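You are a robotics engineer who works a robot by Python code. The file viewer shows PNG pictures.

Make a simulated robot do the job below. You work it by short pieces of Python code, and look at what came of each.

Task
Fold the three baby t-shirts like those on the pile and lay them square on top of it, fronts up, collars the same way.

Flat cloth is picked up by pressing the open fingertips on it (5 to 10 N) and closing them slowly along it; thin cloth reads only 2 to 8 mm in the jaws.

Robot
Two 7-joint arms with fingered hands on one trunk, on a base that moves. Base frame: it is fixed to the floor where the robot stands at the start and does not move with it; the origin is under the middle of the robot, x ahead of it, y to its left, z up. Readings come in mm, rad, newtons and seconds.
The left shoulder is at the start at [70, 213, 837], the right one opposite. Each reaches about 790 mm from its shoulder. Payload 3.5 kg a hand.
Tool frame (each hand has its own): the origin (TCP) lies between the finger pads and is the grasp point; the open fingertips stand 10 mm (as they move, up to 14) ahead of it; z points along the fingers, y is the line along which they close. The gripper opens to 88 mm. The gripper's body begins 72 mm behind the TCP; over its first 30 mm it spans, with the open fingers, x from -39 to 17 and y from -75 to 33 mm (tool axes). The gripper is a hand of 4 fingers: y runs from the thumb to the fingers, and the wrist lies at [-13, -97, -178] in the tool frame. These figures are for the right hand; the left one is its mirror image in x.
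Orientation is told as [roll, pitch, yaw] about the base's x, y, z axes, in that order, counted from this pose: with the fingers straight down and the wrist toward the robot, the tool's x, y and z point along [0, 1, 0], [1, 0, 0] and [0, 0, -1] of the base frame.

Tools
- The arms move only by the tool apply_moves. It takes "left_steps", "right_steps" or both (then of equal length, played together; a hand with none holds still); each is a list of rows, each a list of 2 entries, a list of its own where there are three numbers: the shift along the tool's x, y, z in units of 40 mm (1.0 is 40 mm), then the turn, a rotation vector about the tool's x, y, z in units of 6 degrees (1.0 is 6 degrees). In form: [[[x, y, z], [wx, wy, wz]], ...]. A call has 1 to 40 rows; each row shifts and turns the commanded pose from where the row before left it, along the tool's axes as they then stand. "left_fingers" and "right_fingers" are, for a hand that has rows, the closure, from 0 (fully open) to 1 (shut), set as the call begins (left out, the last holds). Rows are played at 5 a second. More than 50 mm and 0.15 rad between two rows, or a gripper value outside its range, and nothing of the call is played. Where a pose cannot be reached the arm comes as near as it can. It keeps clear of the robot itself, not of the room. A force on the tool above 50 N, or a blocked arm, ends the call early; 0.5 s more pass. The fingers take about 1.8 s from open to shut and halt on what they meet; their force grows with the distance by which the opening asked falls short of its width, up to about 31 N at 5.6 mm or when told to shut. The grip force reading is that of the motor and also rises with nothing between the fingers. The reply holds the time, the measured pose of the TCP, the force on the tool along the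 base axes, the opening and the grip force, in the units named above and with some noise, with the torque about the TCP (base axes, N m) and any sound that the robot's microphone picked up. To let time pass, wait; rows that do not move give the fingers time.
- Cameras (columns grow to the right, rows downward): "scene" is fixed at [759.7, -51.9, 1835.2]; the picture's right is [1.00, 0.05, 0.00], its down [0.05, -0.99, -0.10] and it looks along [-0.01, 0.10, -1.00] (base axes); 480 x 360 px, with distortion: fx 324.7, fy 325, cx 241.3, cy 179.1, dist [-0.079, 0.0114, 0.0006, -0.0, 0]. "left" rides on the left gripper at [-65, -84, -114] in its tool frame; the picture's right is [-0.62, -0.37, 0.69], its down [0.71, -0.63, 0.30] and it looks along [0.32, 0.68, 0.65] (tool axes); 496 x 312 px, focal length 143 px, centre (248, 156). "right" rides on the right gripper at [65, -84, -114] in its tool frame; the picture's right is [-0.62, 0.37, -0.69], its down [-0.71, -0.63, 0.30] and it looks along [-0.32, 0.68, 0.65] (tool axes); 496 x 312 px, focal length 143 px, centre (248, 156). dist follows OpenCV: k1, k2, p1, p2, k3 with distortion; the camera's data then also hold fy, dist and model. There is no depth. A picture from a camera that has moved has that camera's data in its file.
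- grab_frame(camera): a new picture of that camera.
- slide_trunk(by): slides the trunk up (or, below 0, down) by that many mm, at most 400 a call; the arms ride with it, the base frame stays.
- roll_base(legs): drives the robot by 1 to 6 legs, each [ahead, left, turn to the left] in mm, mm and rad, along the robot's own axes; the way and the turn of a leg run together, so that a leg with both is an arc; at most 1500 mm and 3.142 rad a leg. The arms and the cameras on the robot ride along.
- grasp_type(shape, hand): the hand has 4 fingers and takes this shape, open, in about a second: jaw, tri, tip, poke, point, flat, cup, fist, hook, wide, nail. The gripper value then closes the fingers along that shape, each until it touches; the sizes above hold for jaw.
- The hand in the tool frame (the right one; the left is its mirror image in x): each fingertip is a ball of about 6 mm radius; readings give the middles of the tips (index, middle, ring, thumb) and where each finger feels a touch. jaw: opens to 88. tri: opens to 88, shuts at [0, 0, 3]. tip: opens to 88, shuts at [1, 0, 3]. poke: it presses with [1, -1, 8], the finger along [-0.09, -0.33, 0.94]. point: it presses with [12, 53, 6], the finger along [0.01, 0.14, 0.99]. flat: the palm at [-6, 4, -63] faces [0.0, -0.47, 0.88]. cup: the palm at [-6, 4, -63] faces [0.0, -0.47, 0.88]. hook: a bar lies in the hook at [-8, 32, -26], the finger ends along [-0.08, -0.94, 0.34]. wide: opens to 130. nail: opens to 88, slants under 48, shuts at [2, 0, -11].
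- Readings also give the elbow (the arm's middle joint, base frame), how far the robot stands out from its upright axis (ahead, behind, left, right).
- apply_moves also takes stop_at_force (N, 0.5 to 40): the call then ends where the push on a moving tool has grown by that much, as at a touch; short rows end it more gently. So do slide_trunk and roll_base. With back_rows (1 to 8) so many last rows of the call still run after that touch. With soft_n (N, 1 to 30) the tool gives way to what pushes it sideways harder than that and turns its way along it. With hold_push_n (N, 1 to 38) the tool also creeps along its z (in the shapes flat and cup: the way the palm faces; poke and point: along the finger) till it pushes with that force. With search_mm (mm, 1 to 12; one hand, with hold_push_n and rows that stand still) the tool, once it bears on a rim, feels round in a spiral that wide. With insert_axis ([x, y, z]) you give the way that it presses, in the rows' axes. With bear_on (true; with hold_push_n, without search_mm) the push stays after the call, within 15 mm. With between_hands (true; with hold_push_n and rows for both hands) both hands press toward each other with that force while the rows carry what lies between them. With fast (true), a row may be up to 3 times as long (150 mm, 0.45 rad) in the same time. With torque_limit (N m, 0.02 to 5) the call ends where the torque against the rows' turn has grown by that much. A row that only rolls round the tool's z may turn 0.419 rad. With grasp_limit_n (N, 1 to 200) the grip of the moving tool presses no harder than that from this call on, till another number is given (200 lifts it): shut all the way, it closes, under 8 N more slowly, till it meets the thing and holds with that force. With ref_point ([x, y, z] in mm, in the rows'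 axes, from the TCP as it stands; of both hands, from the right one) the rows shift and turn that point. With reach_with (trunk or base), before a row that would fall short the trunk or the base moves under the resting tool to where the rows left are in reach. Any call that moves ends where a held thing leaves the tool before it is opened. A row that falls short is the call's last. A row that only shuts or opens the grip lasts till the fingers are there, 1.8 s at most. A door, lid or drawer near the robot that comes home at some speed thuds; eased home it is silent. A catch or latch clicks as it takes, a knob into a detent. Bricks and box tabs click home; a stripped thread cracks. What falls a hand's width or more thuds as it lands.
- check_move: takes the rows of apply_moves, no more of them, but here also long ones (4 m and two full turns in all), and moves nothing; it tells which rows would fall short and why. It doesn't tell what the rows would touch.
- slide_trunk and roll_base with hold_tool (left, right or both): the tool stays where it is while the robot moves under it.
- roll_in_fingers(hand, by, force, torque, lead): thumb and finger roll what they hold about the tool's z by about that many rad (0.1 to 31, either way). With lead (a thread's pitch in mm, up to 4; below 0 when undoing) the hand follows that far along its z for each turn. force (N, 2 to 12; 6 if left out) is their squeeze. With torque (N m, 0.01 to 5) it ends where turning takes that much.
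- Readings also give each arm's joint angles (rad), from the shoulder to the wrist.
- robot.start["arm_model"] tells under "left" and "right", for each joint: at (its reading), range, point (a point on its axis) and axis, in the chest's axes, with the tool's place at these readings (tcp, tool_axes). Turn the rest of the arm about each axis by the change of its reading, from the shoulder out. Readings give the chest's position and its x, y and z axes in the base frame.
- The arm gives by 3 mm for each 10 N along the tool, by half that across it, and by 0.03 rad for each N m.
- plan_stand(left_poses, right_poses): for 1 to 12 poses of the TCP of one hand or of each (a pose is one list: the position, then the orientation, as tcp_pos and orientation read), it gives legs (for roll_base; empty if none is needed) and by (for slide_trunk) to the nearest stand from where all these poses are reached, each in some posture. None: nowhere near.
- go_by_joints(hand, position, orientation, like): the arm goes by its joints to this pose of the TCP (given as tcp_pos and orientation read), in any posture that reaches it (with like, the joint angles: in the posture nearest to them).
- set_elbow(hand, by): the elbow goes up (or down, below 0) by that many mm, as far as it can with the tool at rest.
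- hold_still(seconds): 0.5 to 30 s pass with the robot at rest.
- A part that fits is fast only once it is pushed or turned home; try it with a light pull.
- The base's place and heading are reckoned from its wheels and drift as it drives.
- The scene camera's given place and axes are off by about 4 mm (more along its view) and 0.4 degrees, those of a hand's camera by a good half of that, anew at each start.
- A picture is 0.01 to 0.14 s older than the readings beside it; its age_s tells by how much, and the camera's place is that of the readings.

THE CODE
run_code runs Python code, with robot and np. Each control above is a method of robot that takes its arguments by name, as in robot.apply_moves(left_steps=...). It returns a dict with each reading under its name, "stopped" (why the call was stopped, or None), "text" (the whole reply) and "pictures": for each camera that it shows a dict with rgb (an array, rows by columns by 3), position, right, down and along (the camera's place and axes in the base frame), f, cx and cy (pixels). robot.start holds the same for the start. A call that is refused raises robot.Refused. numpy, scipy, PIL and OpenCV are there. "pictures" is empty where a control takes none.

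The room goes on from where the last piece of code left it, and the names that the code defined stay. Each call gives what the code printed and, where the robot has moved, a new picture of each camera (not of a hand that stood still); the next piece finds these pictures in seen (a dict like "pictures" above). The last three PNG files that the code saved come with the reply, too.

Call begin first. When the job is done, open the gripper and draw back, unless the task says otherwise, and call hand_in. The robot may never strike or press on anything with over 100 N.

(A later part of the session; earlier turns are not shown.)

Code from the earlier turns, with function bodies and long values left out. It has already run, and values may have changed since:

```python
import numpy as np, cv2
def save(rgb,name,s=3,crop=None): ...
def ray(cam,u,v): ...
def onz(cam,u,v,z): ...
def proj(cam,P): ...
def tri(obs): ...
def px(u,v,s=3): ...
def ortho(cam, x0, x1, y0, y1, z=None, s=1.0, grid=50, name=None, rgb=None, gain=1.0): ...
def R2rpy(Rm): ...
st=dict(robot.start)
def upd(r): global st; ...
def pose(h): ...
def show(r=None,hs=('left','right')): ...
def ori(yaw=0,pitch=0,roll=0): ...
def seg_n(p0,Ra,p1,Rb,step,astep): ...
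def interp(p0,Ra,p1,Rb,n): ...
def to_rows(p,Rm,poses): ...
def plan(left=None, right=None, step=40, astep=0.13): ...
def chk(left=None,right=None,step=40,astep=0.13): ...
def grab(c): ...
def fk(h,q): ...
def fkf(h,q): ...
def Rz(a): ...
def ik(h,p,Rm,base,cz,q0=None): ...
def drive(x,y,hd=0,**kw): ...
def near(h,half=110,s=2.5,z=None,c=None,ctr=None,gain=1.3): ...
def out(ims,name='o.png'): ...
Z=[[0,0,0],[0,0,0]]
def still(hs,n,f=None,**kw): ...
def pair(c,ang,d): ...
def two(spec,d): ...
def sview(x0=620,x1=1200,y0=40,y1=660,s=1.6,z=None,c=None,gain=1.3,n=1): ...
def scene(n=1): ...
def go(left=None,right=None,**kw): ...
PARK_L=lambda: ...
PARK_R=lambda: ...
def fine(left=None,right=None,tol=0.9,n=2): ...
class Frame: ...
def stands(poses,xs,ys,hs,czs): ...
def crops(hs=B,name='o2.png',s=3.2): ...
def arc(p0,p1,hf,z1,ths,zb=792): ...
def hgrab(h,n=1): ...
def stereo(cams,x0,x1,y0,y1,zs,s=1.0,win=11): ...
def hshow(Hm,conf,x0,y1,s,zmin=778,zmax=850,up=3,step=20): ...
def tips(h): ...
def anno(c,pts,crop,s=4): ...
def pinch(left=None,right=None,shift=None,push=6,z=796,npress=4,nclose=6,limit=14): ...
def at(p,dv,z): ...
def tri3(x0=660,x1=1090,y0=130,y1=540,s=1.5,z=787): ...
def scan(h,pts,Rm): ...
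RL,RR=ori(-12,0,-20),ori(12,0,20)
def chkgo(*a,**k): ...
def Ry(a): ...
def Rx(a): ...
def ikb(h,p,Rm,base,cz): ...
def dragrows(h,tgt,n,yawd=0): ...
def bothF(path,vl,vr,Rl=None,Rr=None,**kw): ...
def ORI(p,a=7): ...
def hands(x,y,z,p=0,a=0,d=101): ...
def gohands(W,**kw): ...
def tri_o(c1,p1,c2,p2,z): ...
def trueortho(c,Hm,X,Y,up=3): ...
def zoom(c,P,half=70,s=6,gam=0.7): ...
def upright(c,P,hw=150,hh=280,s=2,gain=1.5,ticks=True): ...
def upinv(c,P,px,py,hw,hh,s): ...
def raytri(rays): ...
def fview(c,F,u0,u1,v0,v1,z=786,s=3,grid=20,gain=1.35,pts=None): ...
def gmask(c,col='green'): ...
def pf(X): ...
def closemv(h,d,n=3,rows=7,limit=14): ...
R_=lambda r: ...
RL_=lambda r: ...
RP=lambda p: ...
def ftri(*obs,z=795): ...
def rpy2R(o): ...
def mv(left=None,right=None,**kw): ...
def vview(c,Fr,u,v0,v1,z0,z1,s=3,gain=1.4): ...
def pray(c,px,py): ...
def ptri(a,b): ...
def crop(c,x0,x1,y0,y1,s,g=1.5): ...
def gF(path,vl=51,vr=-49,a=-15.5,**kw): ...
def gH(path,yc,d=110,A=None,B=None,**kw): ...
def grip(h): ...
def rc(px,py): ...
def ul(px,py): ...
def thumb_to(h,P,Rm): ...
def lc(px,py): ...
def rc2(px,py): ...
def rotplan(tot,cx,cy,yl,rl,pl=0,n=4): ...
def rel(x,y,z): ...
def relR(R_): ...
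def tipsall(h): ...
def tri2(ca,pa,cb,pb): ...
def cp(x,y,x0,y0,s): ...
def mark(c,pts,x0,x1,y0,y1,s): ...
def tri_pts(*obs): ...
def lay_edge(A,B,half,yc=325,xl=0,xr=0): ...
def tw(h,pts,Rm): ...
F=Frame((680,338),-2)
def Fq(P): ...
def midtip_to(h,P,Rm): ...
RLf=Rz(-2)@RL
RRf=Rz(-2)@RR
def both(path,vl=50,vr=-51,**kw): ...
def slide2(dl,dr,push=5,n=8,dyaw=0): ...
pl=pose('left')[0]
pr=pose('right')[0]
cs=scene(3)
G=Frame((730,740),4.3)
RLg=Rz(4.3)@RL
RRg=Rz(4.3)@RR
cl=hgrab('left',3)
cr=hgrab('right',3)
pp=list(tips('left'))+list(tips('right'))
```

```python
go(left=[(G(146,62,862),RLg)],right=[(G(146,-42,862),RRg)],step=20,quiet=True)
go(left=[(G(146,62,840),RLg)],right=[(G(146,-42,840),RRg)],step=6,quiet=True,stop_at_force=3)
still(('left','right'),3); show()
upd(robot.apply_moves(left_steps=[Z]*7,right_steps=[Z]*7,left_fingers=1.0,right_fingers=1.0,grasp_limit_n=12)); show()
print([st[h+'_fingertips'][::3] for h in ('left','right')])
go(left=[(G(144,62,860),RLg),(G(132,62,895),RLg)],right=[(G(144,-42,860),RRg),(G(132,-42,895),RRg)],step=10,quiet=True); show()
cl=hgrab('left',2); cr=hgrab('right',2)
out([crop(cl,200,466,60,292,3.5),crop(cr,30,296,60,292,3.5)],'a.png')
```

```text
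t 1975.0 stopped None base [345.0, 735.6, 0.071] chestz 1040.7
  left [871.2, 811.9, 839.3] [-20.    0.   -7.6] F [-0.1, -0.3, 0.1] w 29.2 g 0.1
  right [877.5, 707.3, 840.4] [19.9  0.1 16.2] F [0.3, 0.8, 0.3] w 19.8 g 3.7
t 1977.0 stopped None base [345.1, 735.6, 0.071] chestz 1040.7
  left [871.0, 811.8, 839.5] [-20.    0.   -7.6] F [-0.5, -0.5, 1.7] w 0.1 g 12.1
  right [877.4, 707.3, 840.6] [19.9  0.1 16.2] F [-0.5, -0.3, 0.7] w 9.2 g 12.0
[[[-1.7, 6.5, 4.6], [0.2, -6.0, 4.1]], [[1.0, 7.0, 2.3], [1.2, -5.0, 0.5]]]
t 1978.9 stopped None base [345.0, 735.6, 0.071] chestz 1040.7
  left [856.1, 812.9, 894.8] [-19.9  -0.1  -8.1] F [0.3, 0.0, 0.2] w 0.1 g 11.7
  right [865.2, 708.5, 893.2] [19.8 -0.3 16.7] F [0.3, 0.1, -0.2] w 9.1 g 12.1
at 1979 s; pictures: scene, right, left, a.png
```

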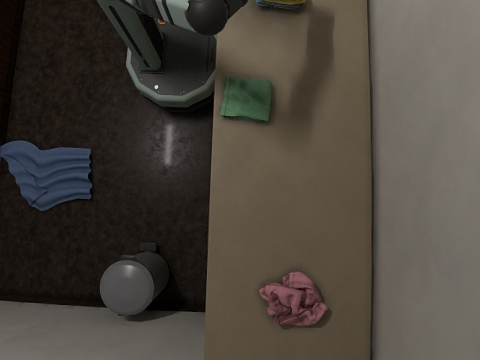

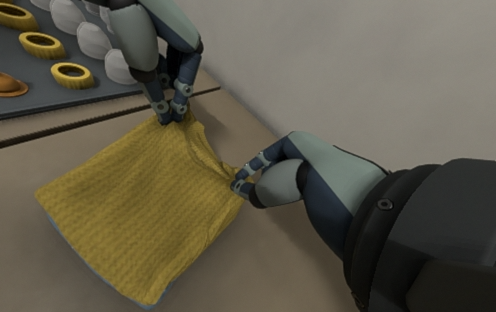

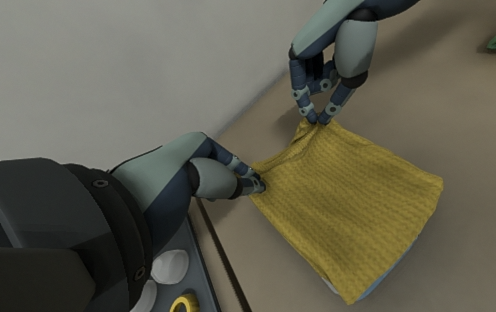

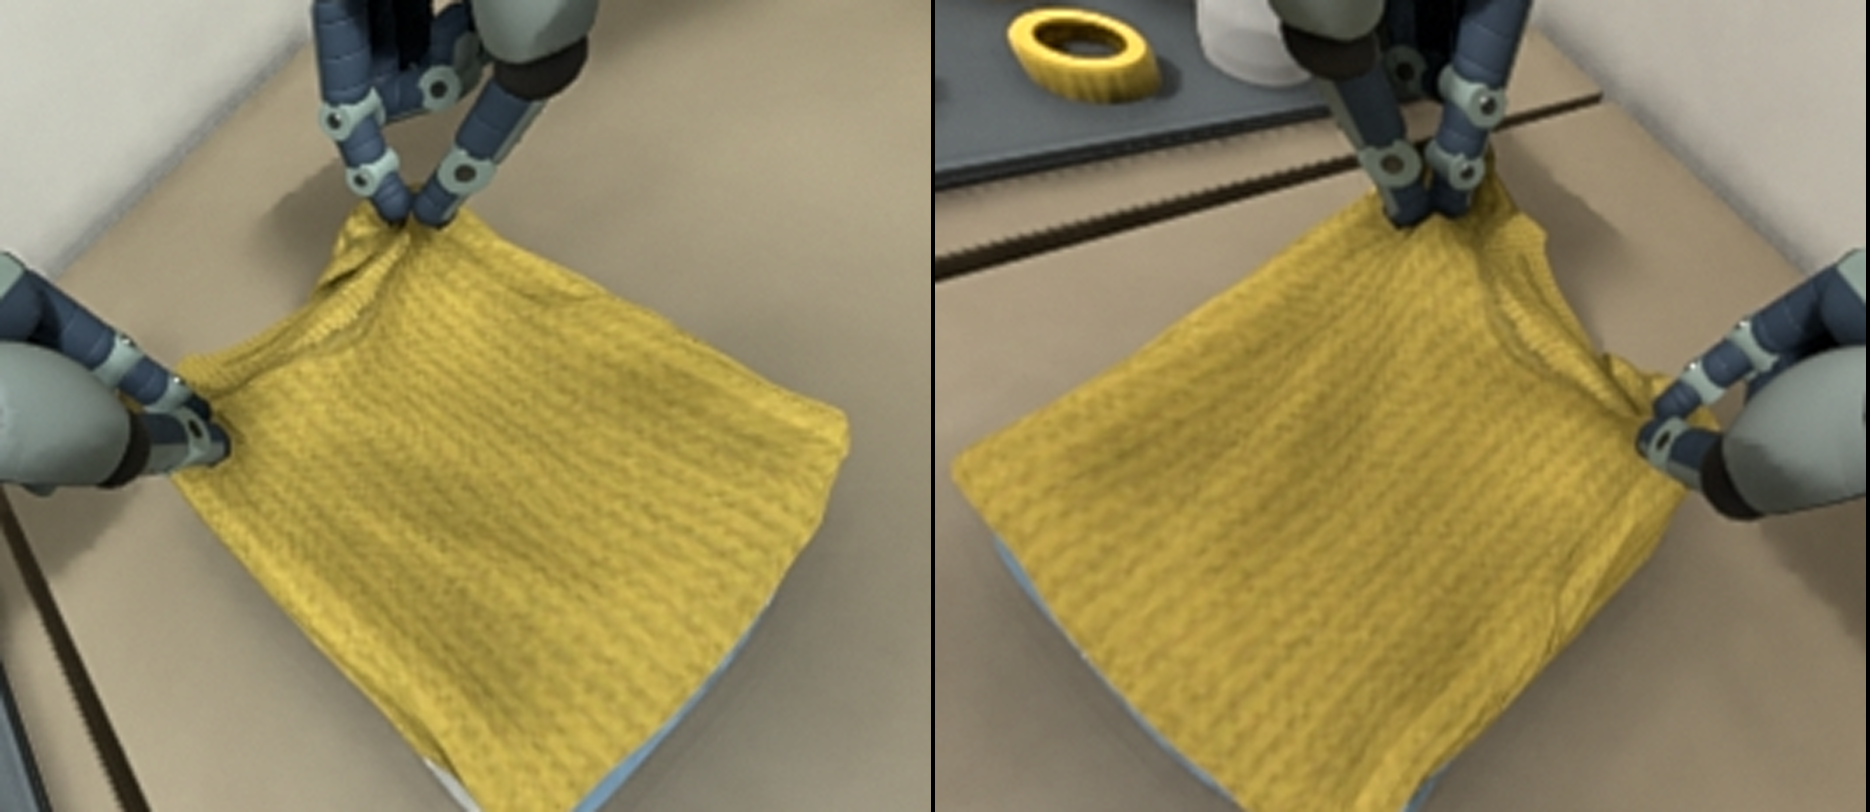

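```python
def gG(path,vl=62,vr=-42,**kw):
    return go(left=[(G(u,vl,z),RLg) for u,z in path],right=[(G(u,vr,z),RRg) for u,z in path],quiet=True,**kw)
gG([(105,940),(75,980),(70,1010)],step=12)
cl=hgrab('left'); cr=hgrab('right')
upd(robot.slide_trunk(by=100)); show()
cl2=hgrab('left'); cr2=hgrab('right')
out([cl['rgb'],cr['rgb'],cl2['rgb'],cr2['rgb']],'a.png')
```

```text
t 1986.9 stopped None base [345.0, 735.6, 0.071] chestz 1139.6
  left [796.1, 806.3, 1109.4] [-19.9   0.1  -7.6] F [0.2, -0.9, -0.2] w 0.1 g 12.1
  right [804.0, 704.6, 1110.7] [20.   0.  16.2] F [0.5, 1.5, -0.2] w 9.3 g 12.0
at 1987 s; pictures: scene, right, left, a.png
```

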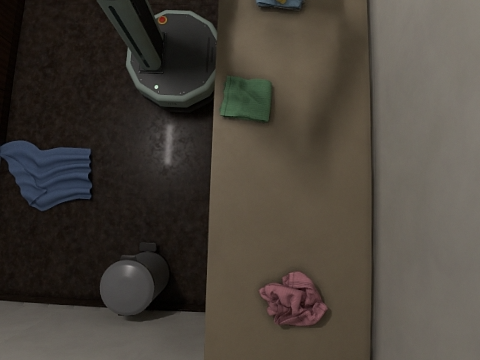

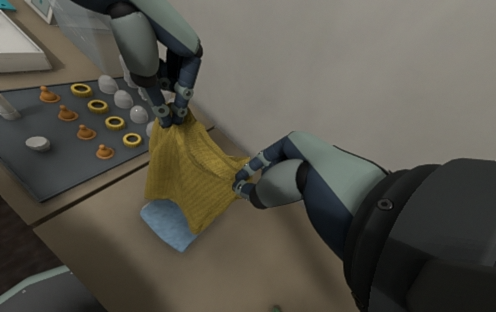

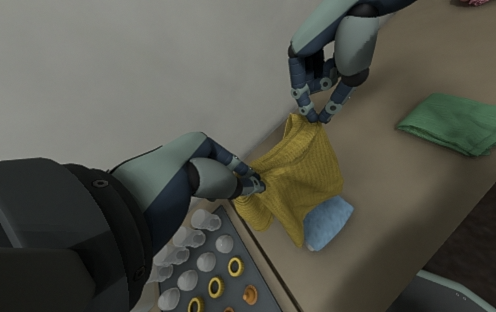

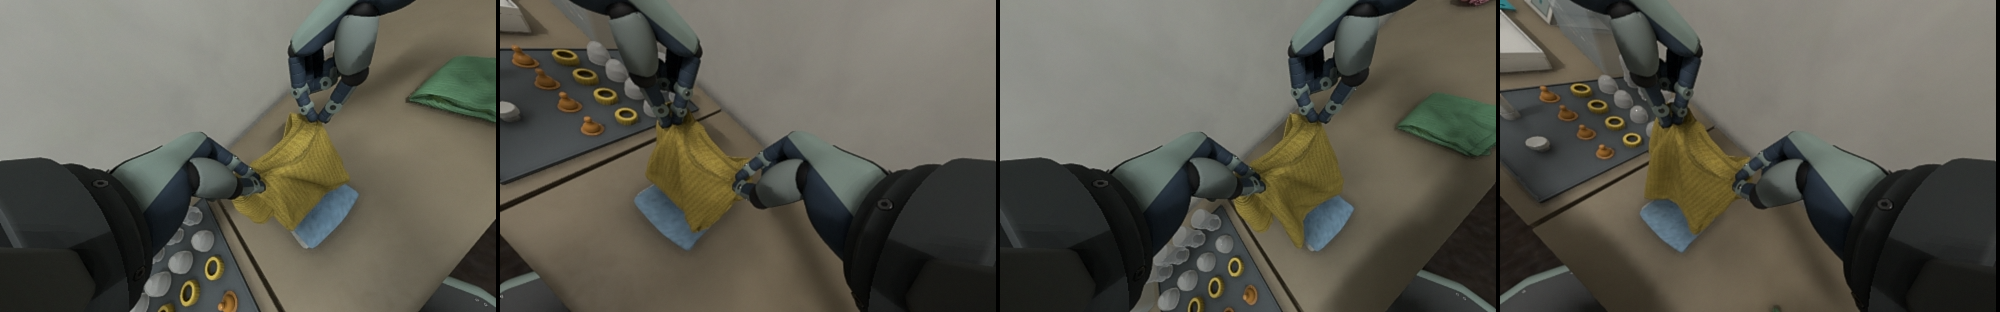

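```python
upd(robot.slide_trunk(by=100))
TF=Frame((647,339),4.3)
go(left=[(rel(540,52,1210),relR(RL))],right=[(rel(540,-52,1210),relR(RR))],step=15,quiet=True)
cl=hgrab('left'); cr=hgrab('right')
b=TF(-250,150,0); drive(b[0],b[1],-21); show()
cs=scene(2); cl2=hgrab('left'); cr2=hgrab('right')
out([cl['rgb'],cr['rgb'],cl2['rgb'],cr2['rgb']],'a.png')
def pair(c,ang,z,half=52,dl=0,dr=0):
    e=Rz(ang)@np.array([0,half,0.]); c=np.r_[c[:2],z]
    return (c+e,Rz(ang+dl)@RL),(c-e,Rz(ang+dr)@RR)
c0=(pose('left')[0]+pose('right')[0])/2; c1=TF(300,-10,0)
Ls=[];Rs=[]
for k in (0.33,0.66,1):
    l,r=pair(c0+(c1-c0)*k,-21-64.7*k,1210,dr=15*k); Ls.append(l); Rs.append(r)
print(chk(left=Ls,right=Rs)['text'])
```

```text
base [386.1, 469.8, -0.366] None
t 1995.8 stopped None base [386.1, 469.8, -0.366] chestz 1240.0
  left [909.4, 323.1, 1210.5] [-20.3  -0.2 -33.3] F [0.6, -1.4, 0.5] w 0.1 g 12.4
  right [872.9, 227.5, 1211.9] [20.5 -0.1 -8.9] F [0.1, 0.1, -0.6] w 9.2 g 11.6
left hand would fall short: row 8, 9 (row 8: the arm would meet the robot's body; short by 4.0 mm and 0.052 rad; no clear posture reaches the last pose from here; it does with the base 100.0 mm ahead and 0.0 to the left; it does with the tool turned by [-0.07, -0.524, 0.0] rad about the base axes; with reach_with the robot looks for a place from which the rows are in reach)
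left fingertips at the last pose, as now bent (base frame): [[995.0, 350.0, 1208.0], [1021.0, 353.0, 1255.0], [1037.0, 353.0, 1256.0], [997.0, 360.0, 1207.0]]
right fingertips at the last pose, as now bent (base frame): [[898.0, 342.0, 1209.0], [872.0, 336.0, 1254.0], [859.0, 329.0, 1255.0], [889.0, 350.0, 1210.0]]
at 1997 s; pictures: scene, right, left, a.png
```

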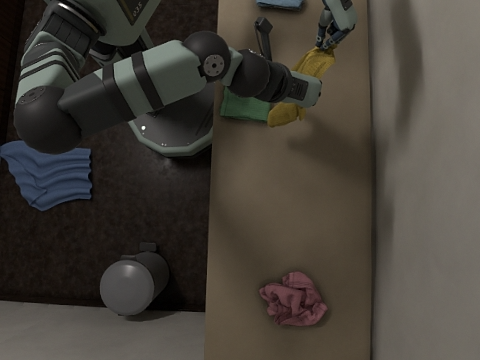

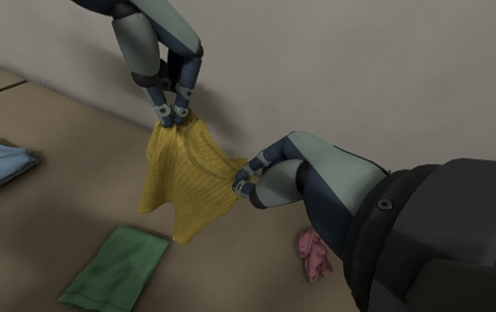

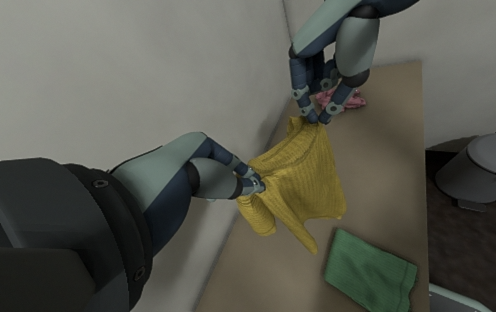

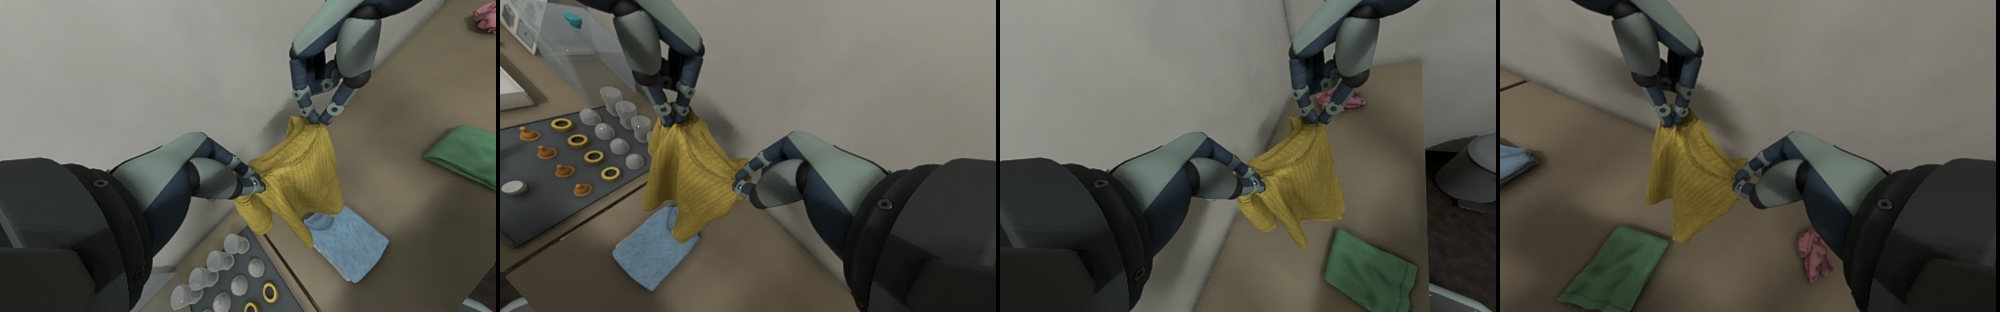

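```python
def path(dl,dr,tot=64.7,cc=None):
    Ls=[];Rs=[]
    for k in (0.33,0.66,1):
        l,r=pair(c0+((cc if cc is not None else c1)-c0)*k,-21-tot*k,1210,dl=dl*k,dr=dr*k); Ls.append(l); Rs.append(r)
    return Ls,Rs
for dl,dr in ((0,25),(10,15),(10,25),(0,35),(-10,25)):
    Ls,Rs=path(dl,dr); print(dl,dr,chk(left=Ls,right=Rs)['text'][:160].replace('\n',' '))
out([crop(cs,230,380,0,150,6)],'a.png')
```

```text
0 25 left hand would fall short: row 8, 9 (row 8: the arm would meet the robot's body; short by 4.0 mm and 0.052 rad; no clear posture reaches the last pose from her
10 15 every row is in reach left fingertips at the last pose, as now bent (base frame): [[996.0, 349.0, 1208.0], [1021.0, 357.0, 1255.0], [1036.0, 360.0, 1256.0], [99
10 25 every row is in reach left fingertips at the last pose, as now bent (base frame): [[996.0, 349.0, 1208.0], [1021.0, 357.0, 1255.0], [1036.0, 360.0, 1256.0], [99
0 35 left hand would fall short: row 8, 9 (row 8: the arm would meet the robot's body; short by 4.0 mm and 0.052 rad; no clear posture reaches the last pose from her
-10 25 left hand would fall short: row 10, 11, 12 (row 10: the arm would meet the robot's body; short by 6.0 mm and 0.105 rad; no clear posture reaches the last pose f
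at 2000 s; pictures: scene, a.png
```

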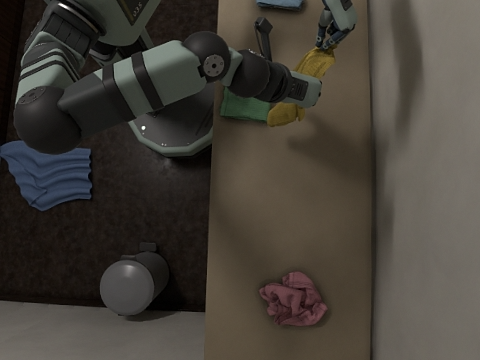

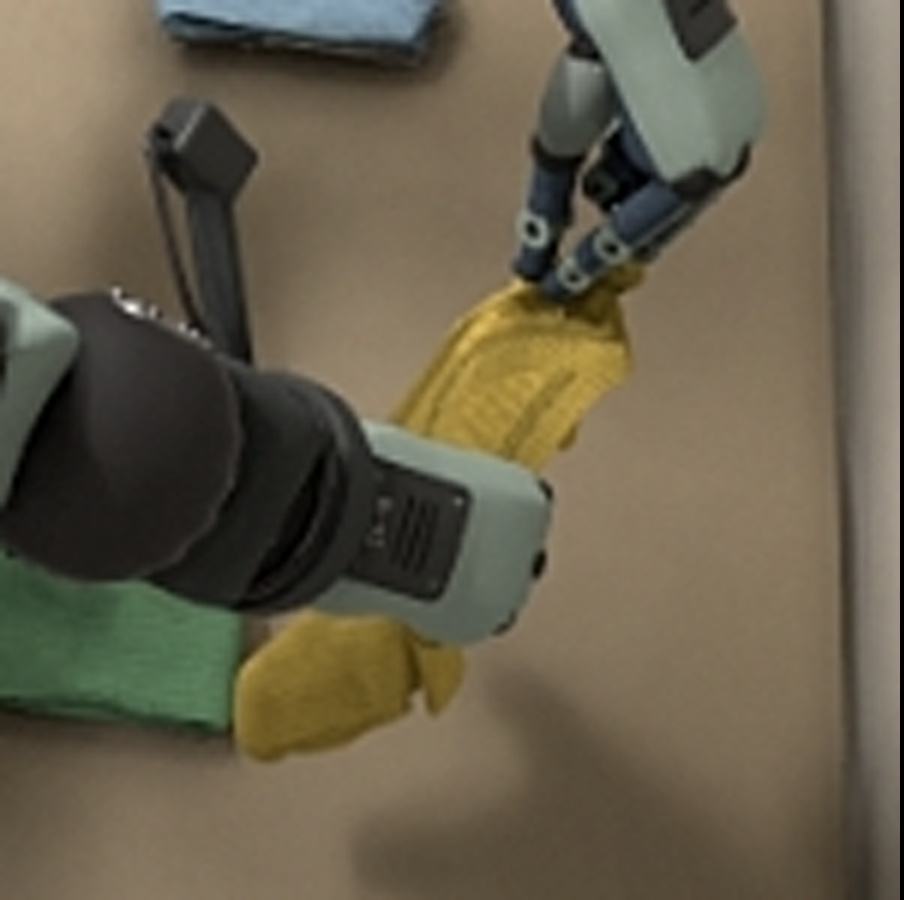

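```python
Ls,Rs=path(10,20); go(left=Ls,right=Rs,step=15,quiet=True); show()
b=TF(-250,40,0); drive(b[0],b[1],-21)
upd(robot.slide_trunk(by=-110)); show()
cs=scene(2); cl=hgrab('left'); cr=hgrab('right')
out([cl['rgb'],cr['rgb']],'a.png'); out([crop(cs,230,380,40,190,5)],'b.png')
```

```text
t 2006.3 stopped None base [386.1, 469.8, -0.366] chestz 1240.0
  left [1000.9, 354.8, 1211.1] [-20.2   0.1 -87.7] F [-0.4, -0.6, -0.9] w 0.1 g 11.8
  right [893.1, 346.5, 1211.0] [ 20.   -0.1 -53.7] F [1.2, -0.9, 0.6] w 9.2 g 11.8
base [395.1, 359.6, -0.369] None
t 2010.1 stopped None base [395.1, 359.8, -0.367] chestz 1131.8
  left [1007.8, 243.4, 1103.3] [-20.2   0.1 -87.7] F [-0.6, -0.5, 0.7] w 0.1 g 12.4
  right [902.4, 235.2, 1100.8] [ 20.   -0.1 -53.8] F [-0.1, 0.6, -0.5] w 9.2 g 12.8
at 2010 s; pictures: scene, right, left, a.png, b.png
```

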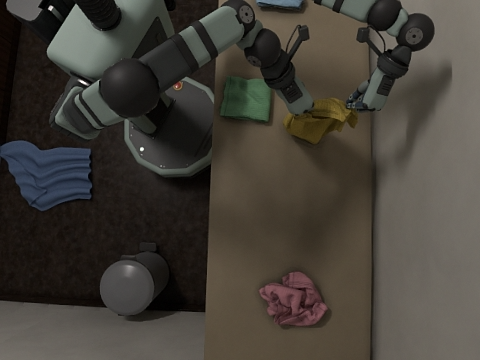

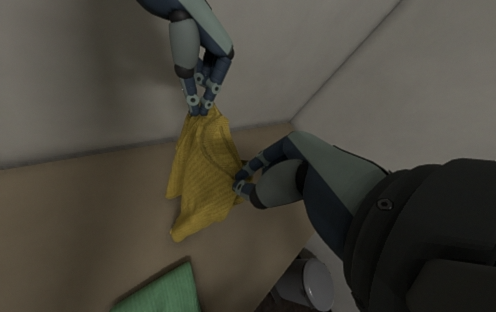

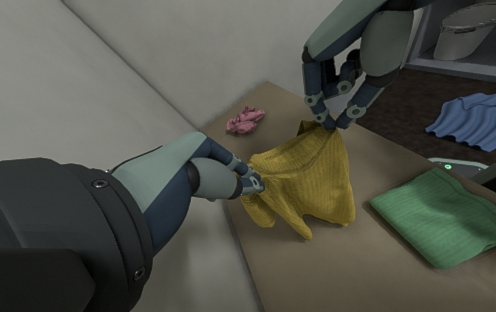

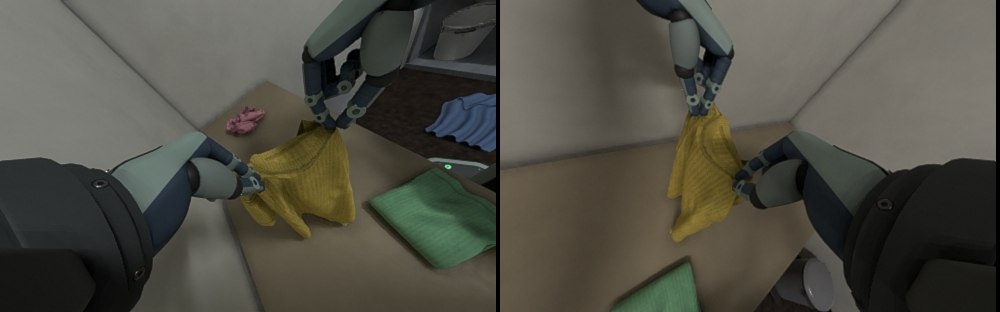

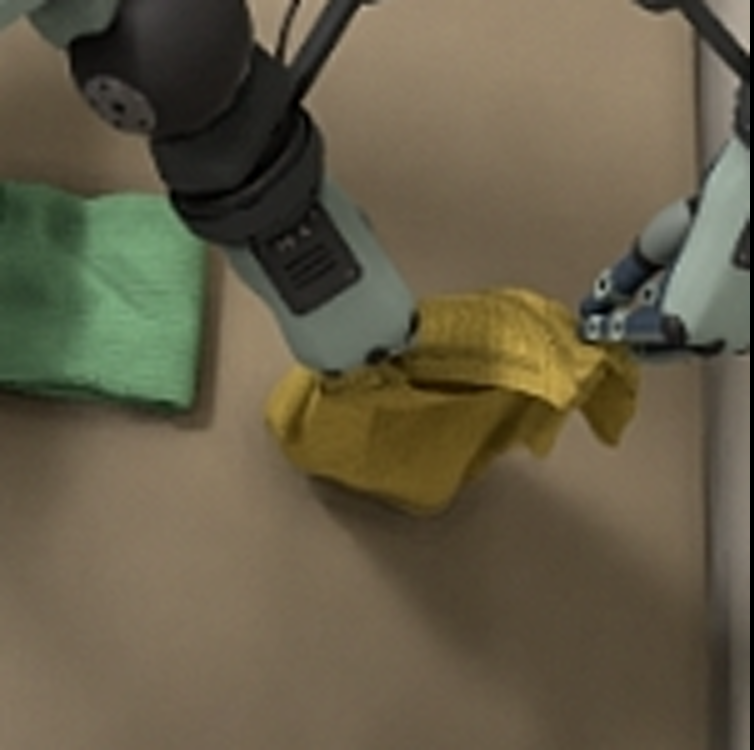

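```python
ev=TF(0,1,0)-TF(0,0,0)
def both_rel(d,step=15):
    return go(left=[(pose('left')[0]+d,pose('left')[1])],right=[(pose('right')[0]+d,pose('right')[1])],step=step,quiet=True)
both_rel(ev*45+[0,0,-55])
vb=40
for dv,dz,trunk in ((55,-45,True),(50,-45,True),(50,-50,False),(50,-50,False)):
    vb+=dv; b=TF(-250,vb,0); drive(b[0],b[1],-21)
    if trunk: upd(robot.slide_trunk(by=dz))
    else: both_rel(np.array([0,0,dz]))
show()
cs=scene(2); cl=hgrab('left'); cr=hgrab('right')
out([cl['rgb'],cr['rgb']],'a.png'); out([crop(cs,210,380,0,170,5)],'b.png')
```

```text
base [390.8, 415.1, -0.369] None
base [388.3, 466.5, -0.368] None
base [382.1, 511.7, -0.373] None
base [379.4, 568.6, -0.37] None
t 2027.2 stopped None base [379.4, 568.5, -0.37] chestz 1042.0
  left [986.6, 495.1, 855.6] [-20.2   0.1 -87.8] F [0.7, -0.9, 0.5] w 0.1 g 12.5
  right [882.8, 486.4, 854.9] [ 20.   -0.1 -53.8] F [-0.1, 0.2, -0.6] w 9.2 g 12.2
at 2027 s; pictures: scene, right, left, a.png, b.png
```

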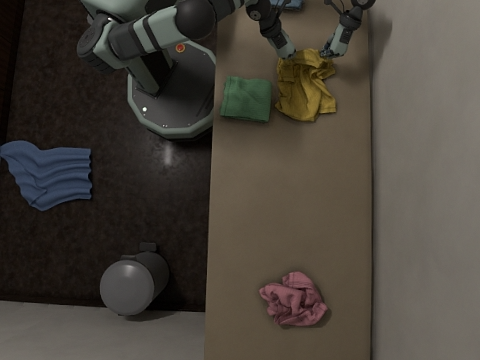

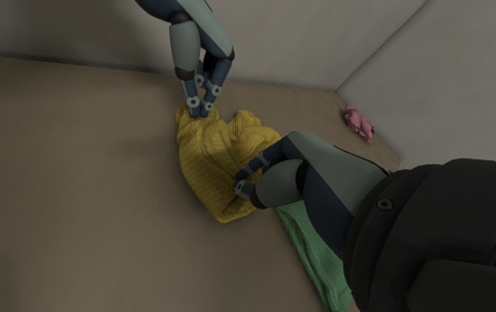

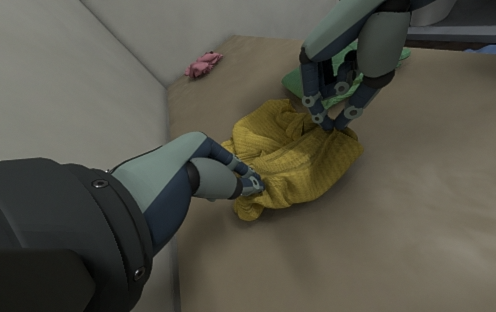

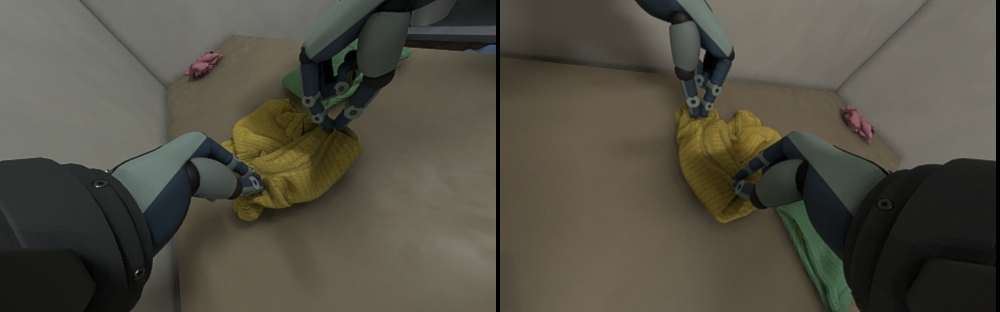

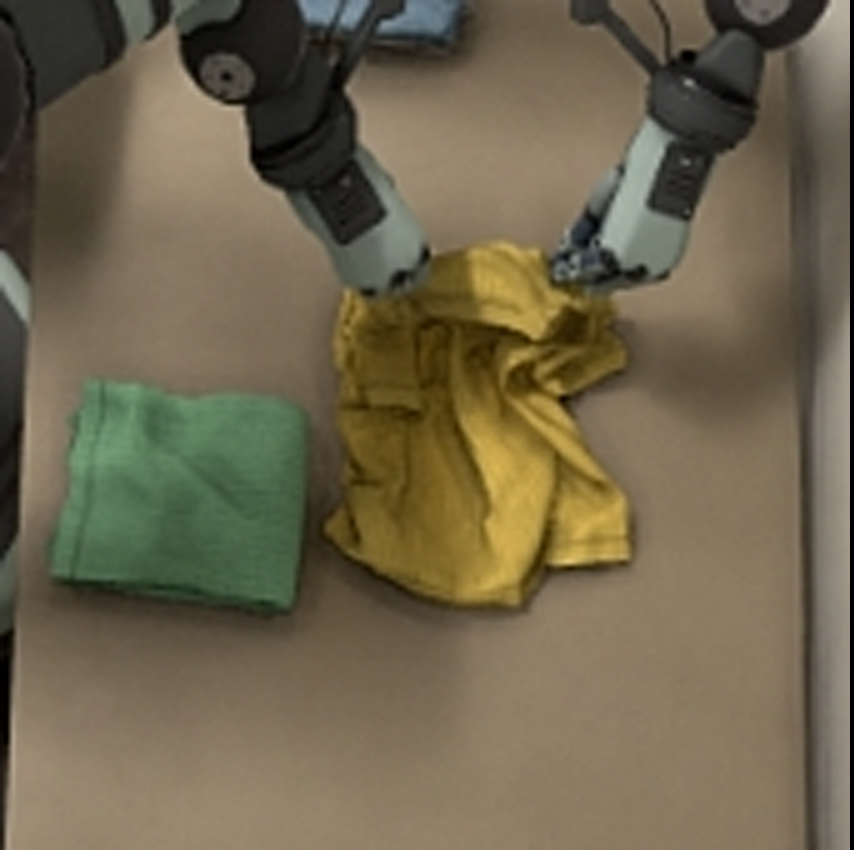

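```python
b=TF(-250,vb+55,0); drive(b[0],b[1],-21)
both_rel(np.array([0,0,-40]))
still(('left','right'),6,f=0.55)
both_rel(np.array([0,0,45]),step=15); both_rel(np.array([0,0,70]),step=25)
show()
cs=scene(3); cl=hgrab('left',2); cr=hgrab('right',2)
out([crop(cl,180,446,60,292,3.5),crop(cr,100,366,60,292,3.5)],'a.png'); out([fview(cs,TF,0,520,-140,260,z=790,s=2.5)],'b.png')
```

```text
base [372.7, 620.7, -0.37] None
t 2034.5 stopped None base [372.8, 620.7, -0.371] chestz 1042.2
  left [982.6, 547.2, 931.6] [-20.1   0.1 -87.8] F [-0.3, 0.6, 0.0] w 40.2 g 0.0
  right [878.7, 538.0, 931.6] [ 20.   -0.1 -53.9] F [1.0, 0.2, 1.2] w 39.3 g 0.1
at 2034 s; pictures: scene, right, left, a.png, b.png
```

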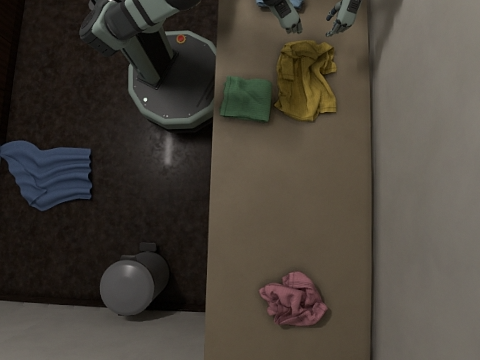

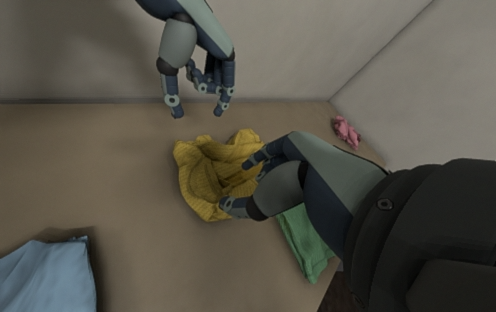

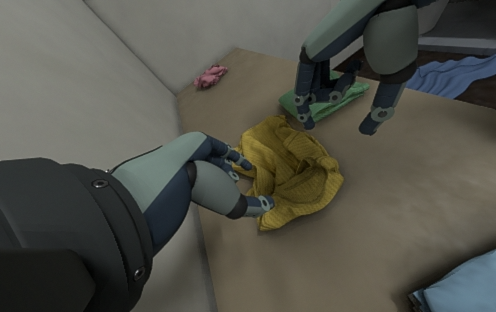

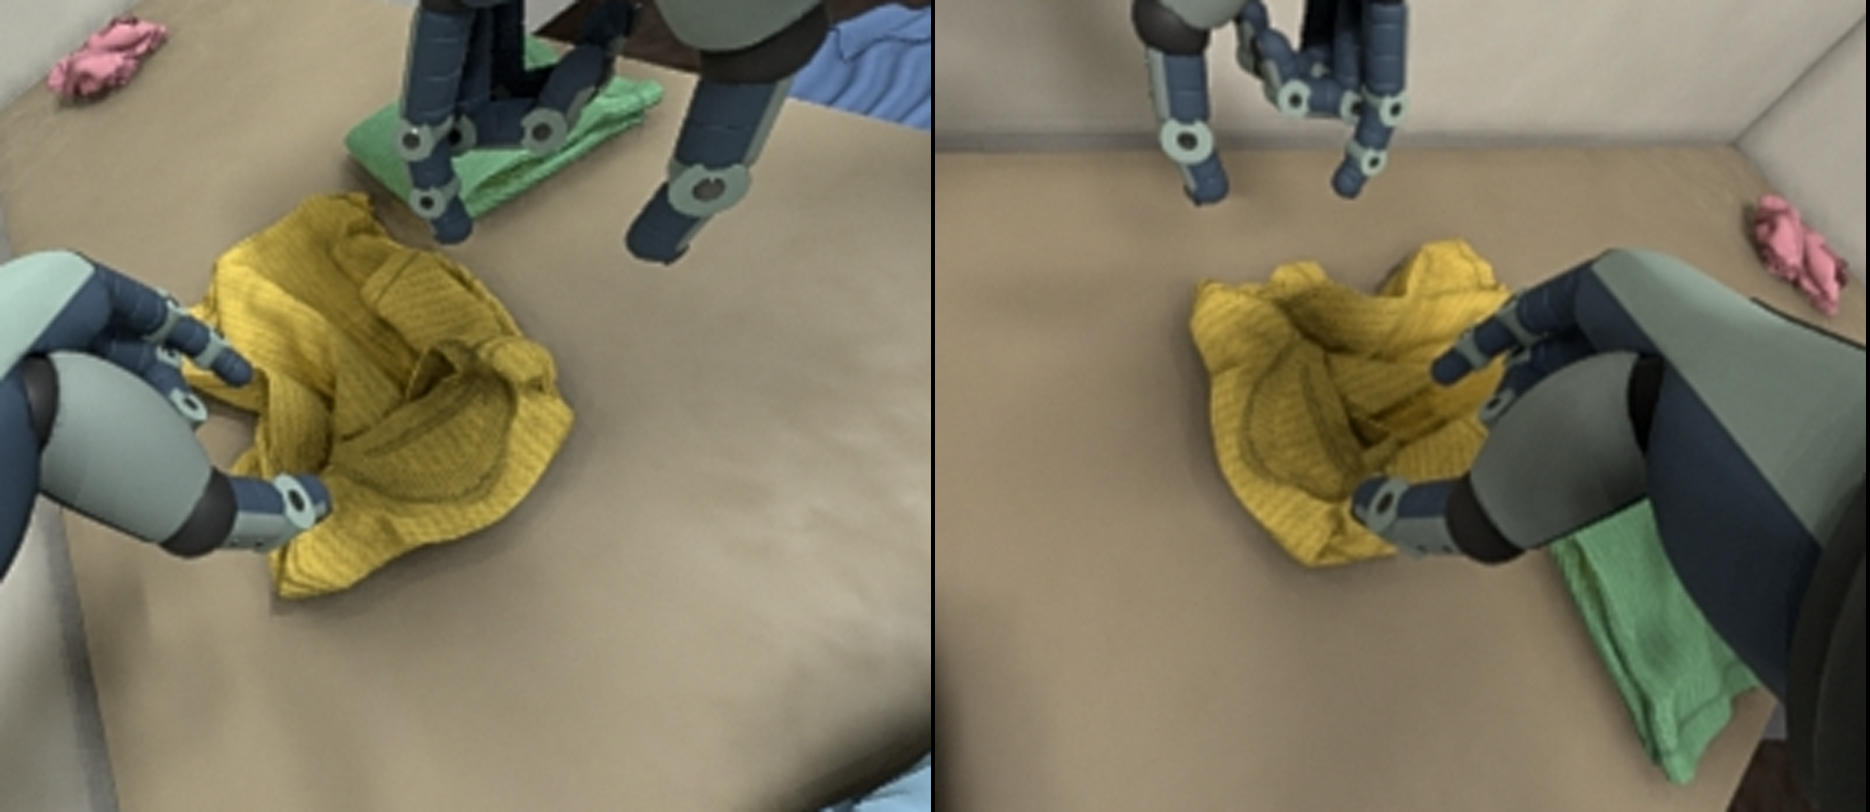

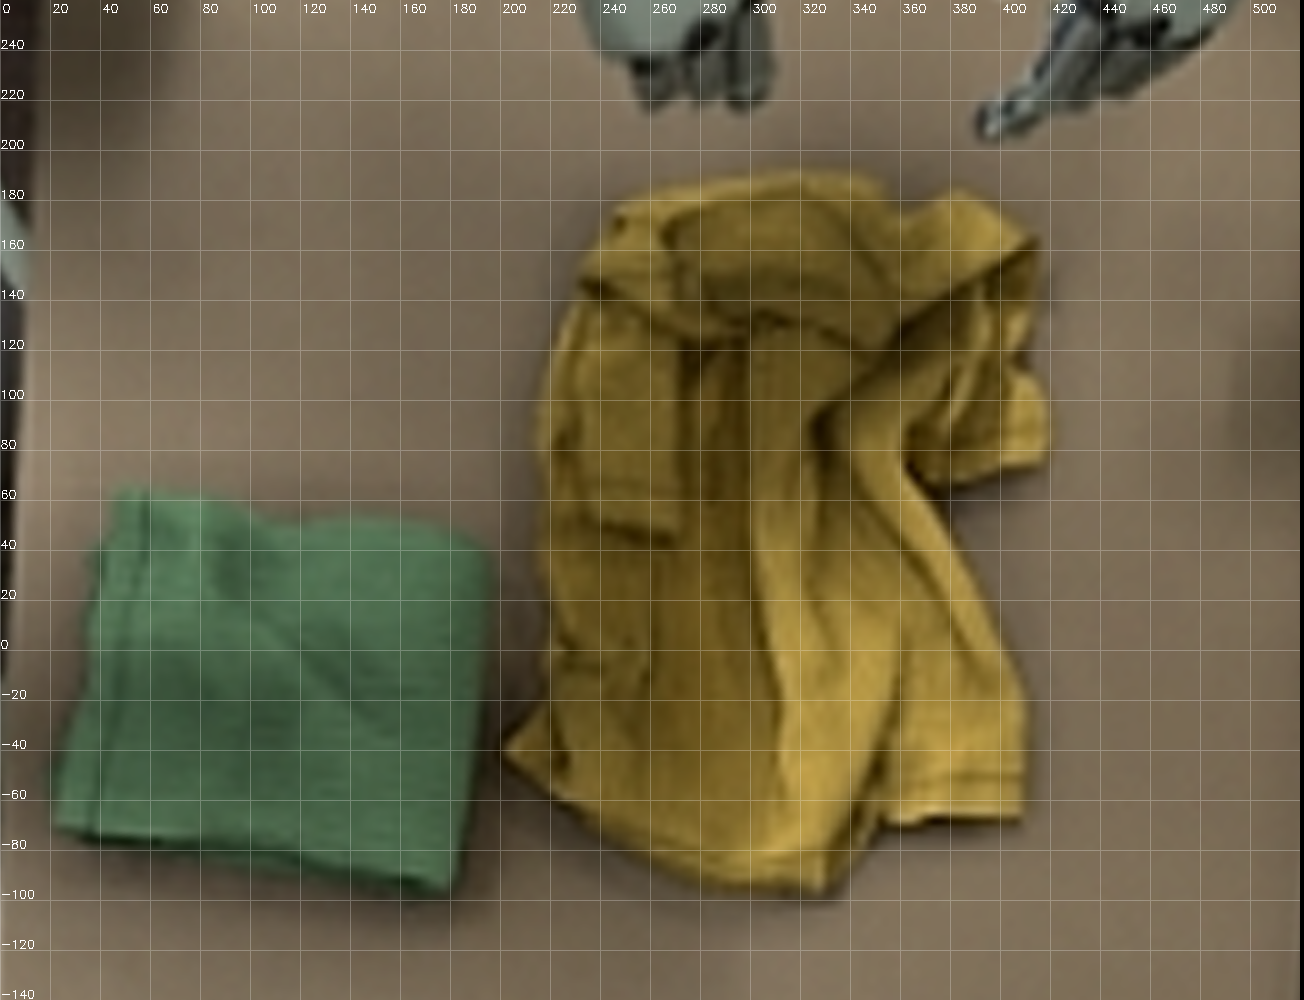

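```python
go(left=[(rel(560,100,950),relR(ori(-40,0,-20))),(rel(470,110,940),relR(RL))],right=[(rel(470,-60,950),relR(ori(-10,0,20))),(rel(470,-110,940),relR(RR))],step=35,quiet=True,lf=0.72,rf=0.72)
drive(345,735,4.3)
go(left=[(G(200,100,890),RLg)],right=[(G(200,-80,890),RRg)],step=30,quiet=True); show()
cl=hgrab('left',4); cr=hgrab('right',4)
out([crop(cl,240,496,80,312,3.7),crop(cr,0,256,80,312,3.7)],'a.png')
out([fview(cl,G,-20,220,-100,120,z=820,s=4),fview(cr,G,-20,220,-100,120,z=820,s=4)],'b.png')
```

```text
base [344.5, 730.7, 0.081] None
t 2042.1 stopped None base [344.4, 730.7, 0.081] chestz 1043.2
  left [924.0, 855.7, 889.4] [-19.7   0.1  -7.6] F [-0.3, 1.2, -0.3] w 23.8 g 0.0
  right [937.8, 673.3, 889.5] [19.9  0.2 16.4] F [1.1, -0.3, 0.4] w 23.0 g 0.0
at 2042 s; pictures: scene, right, left, a.png, b.png
```

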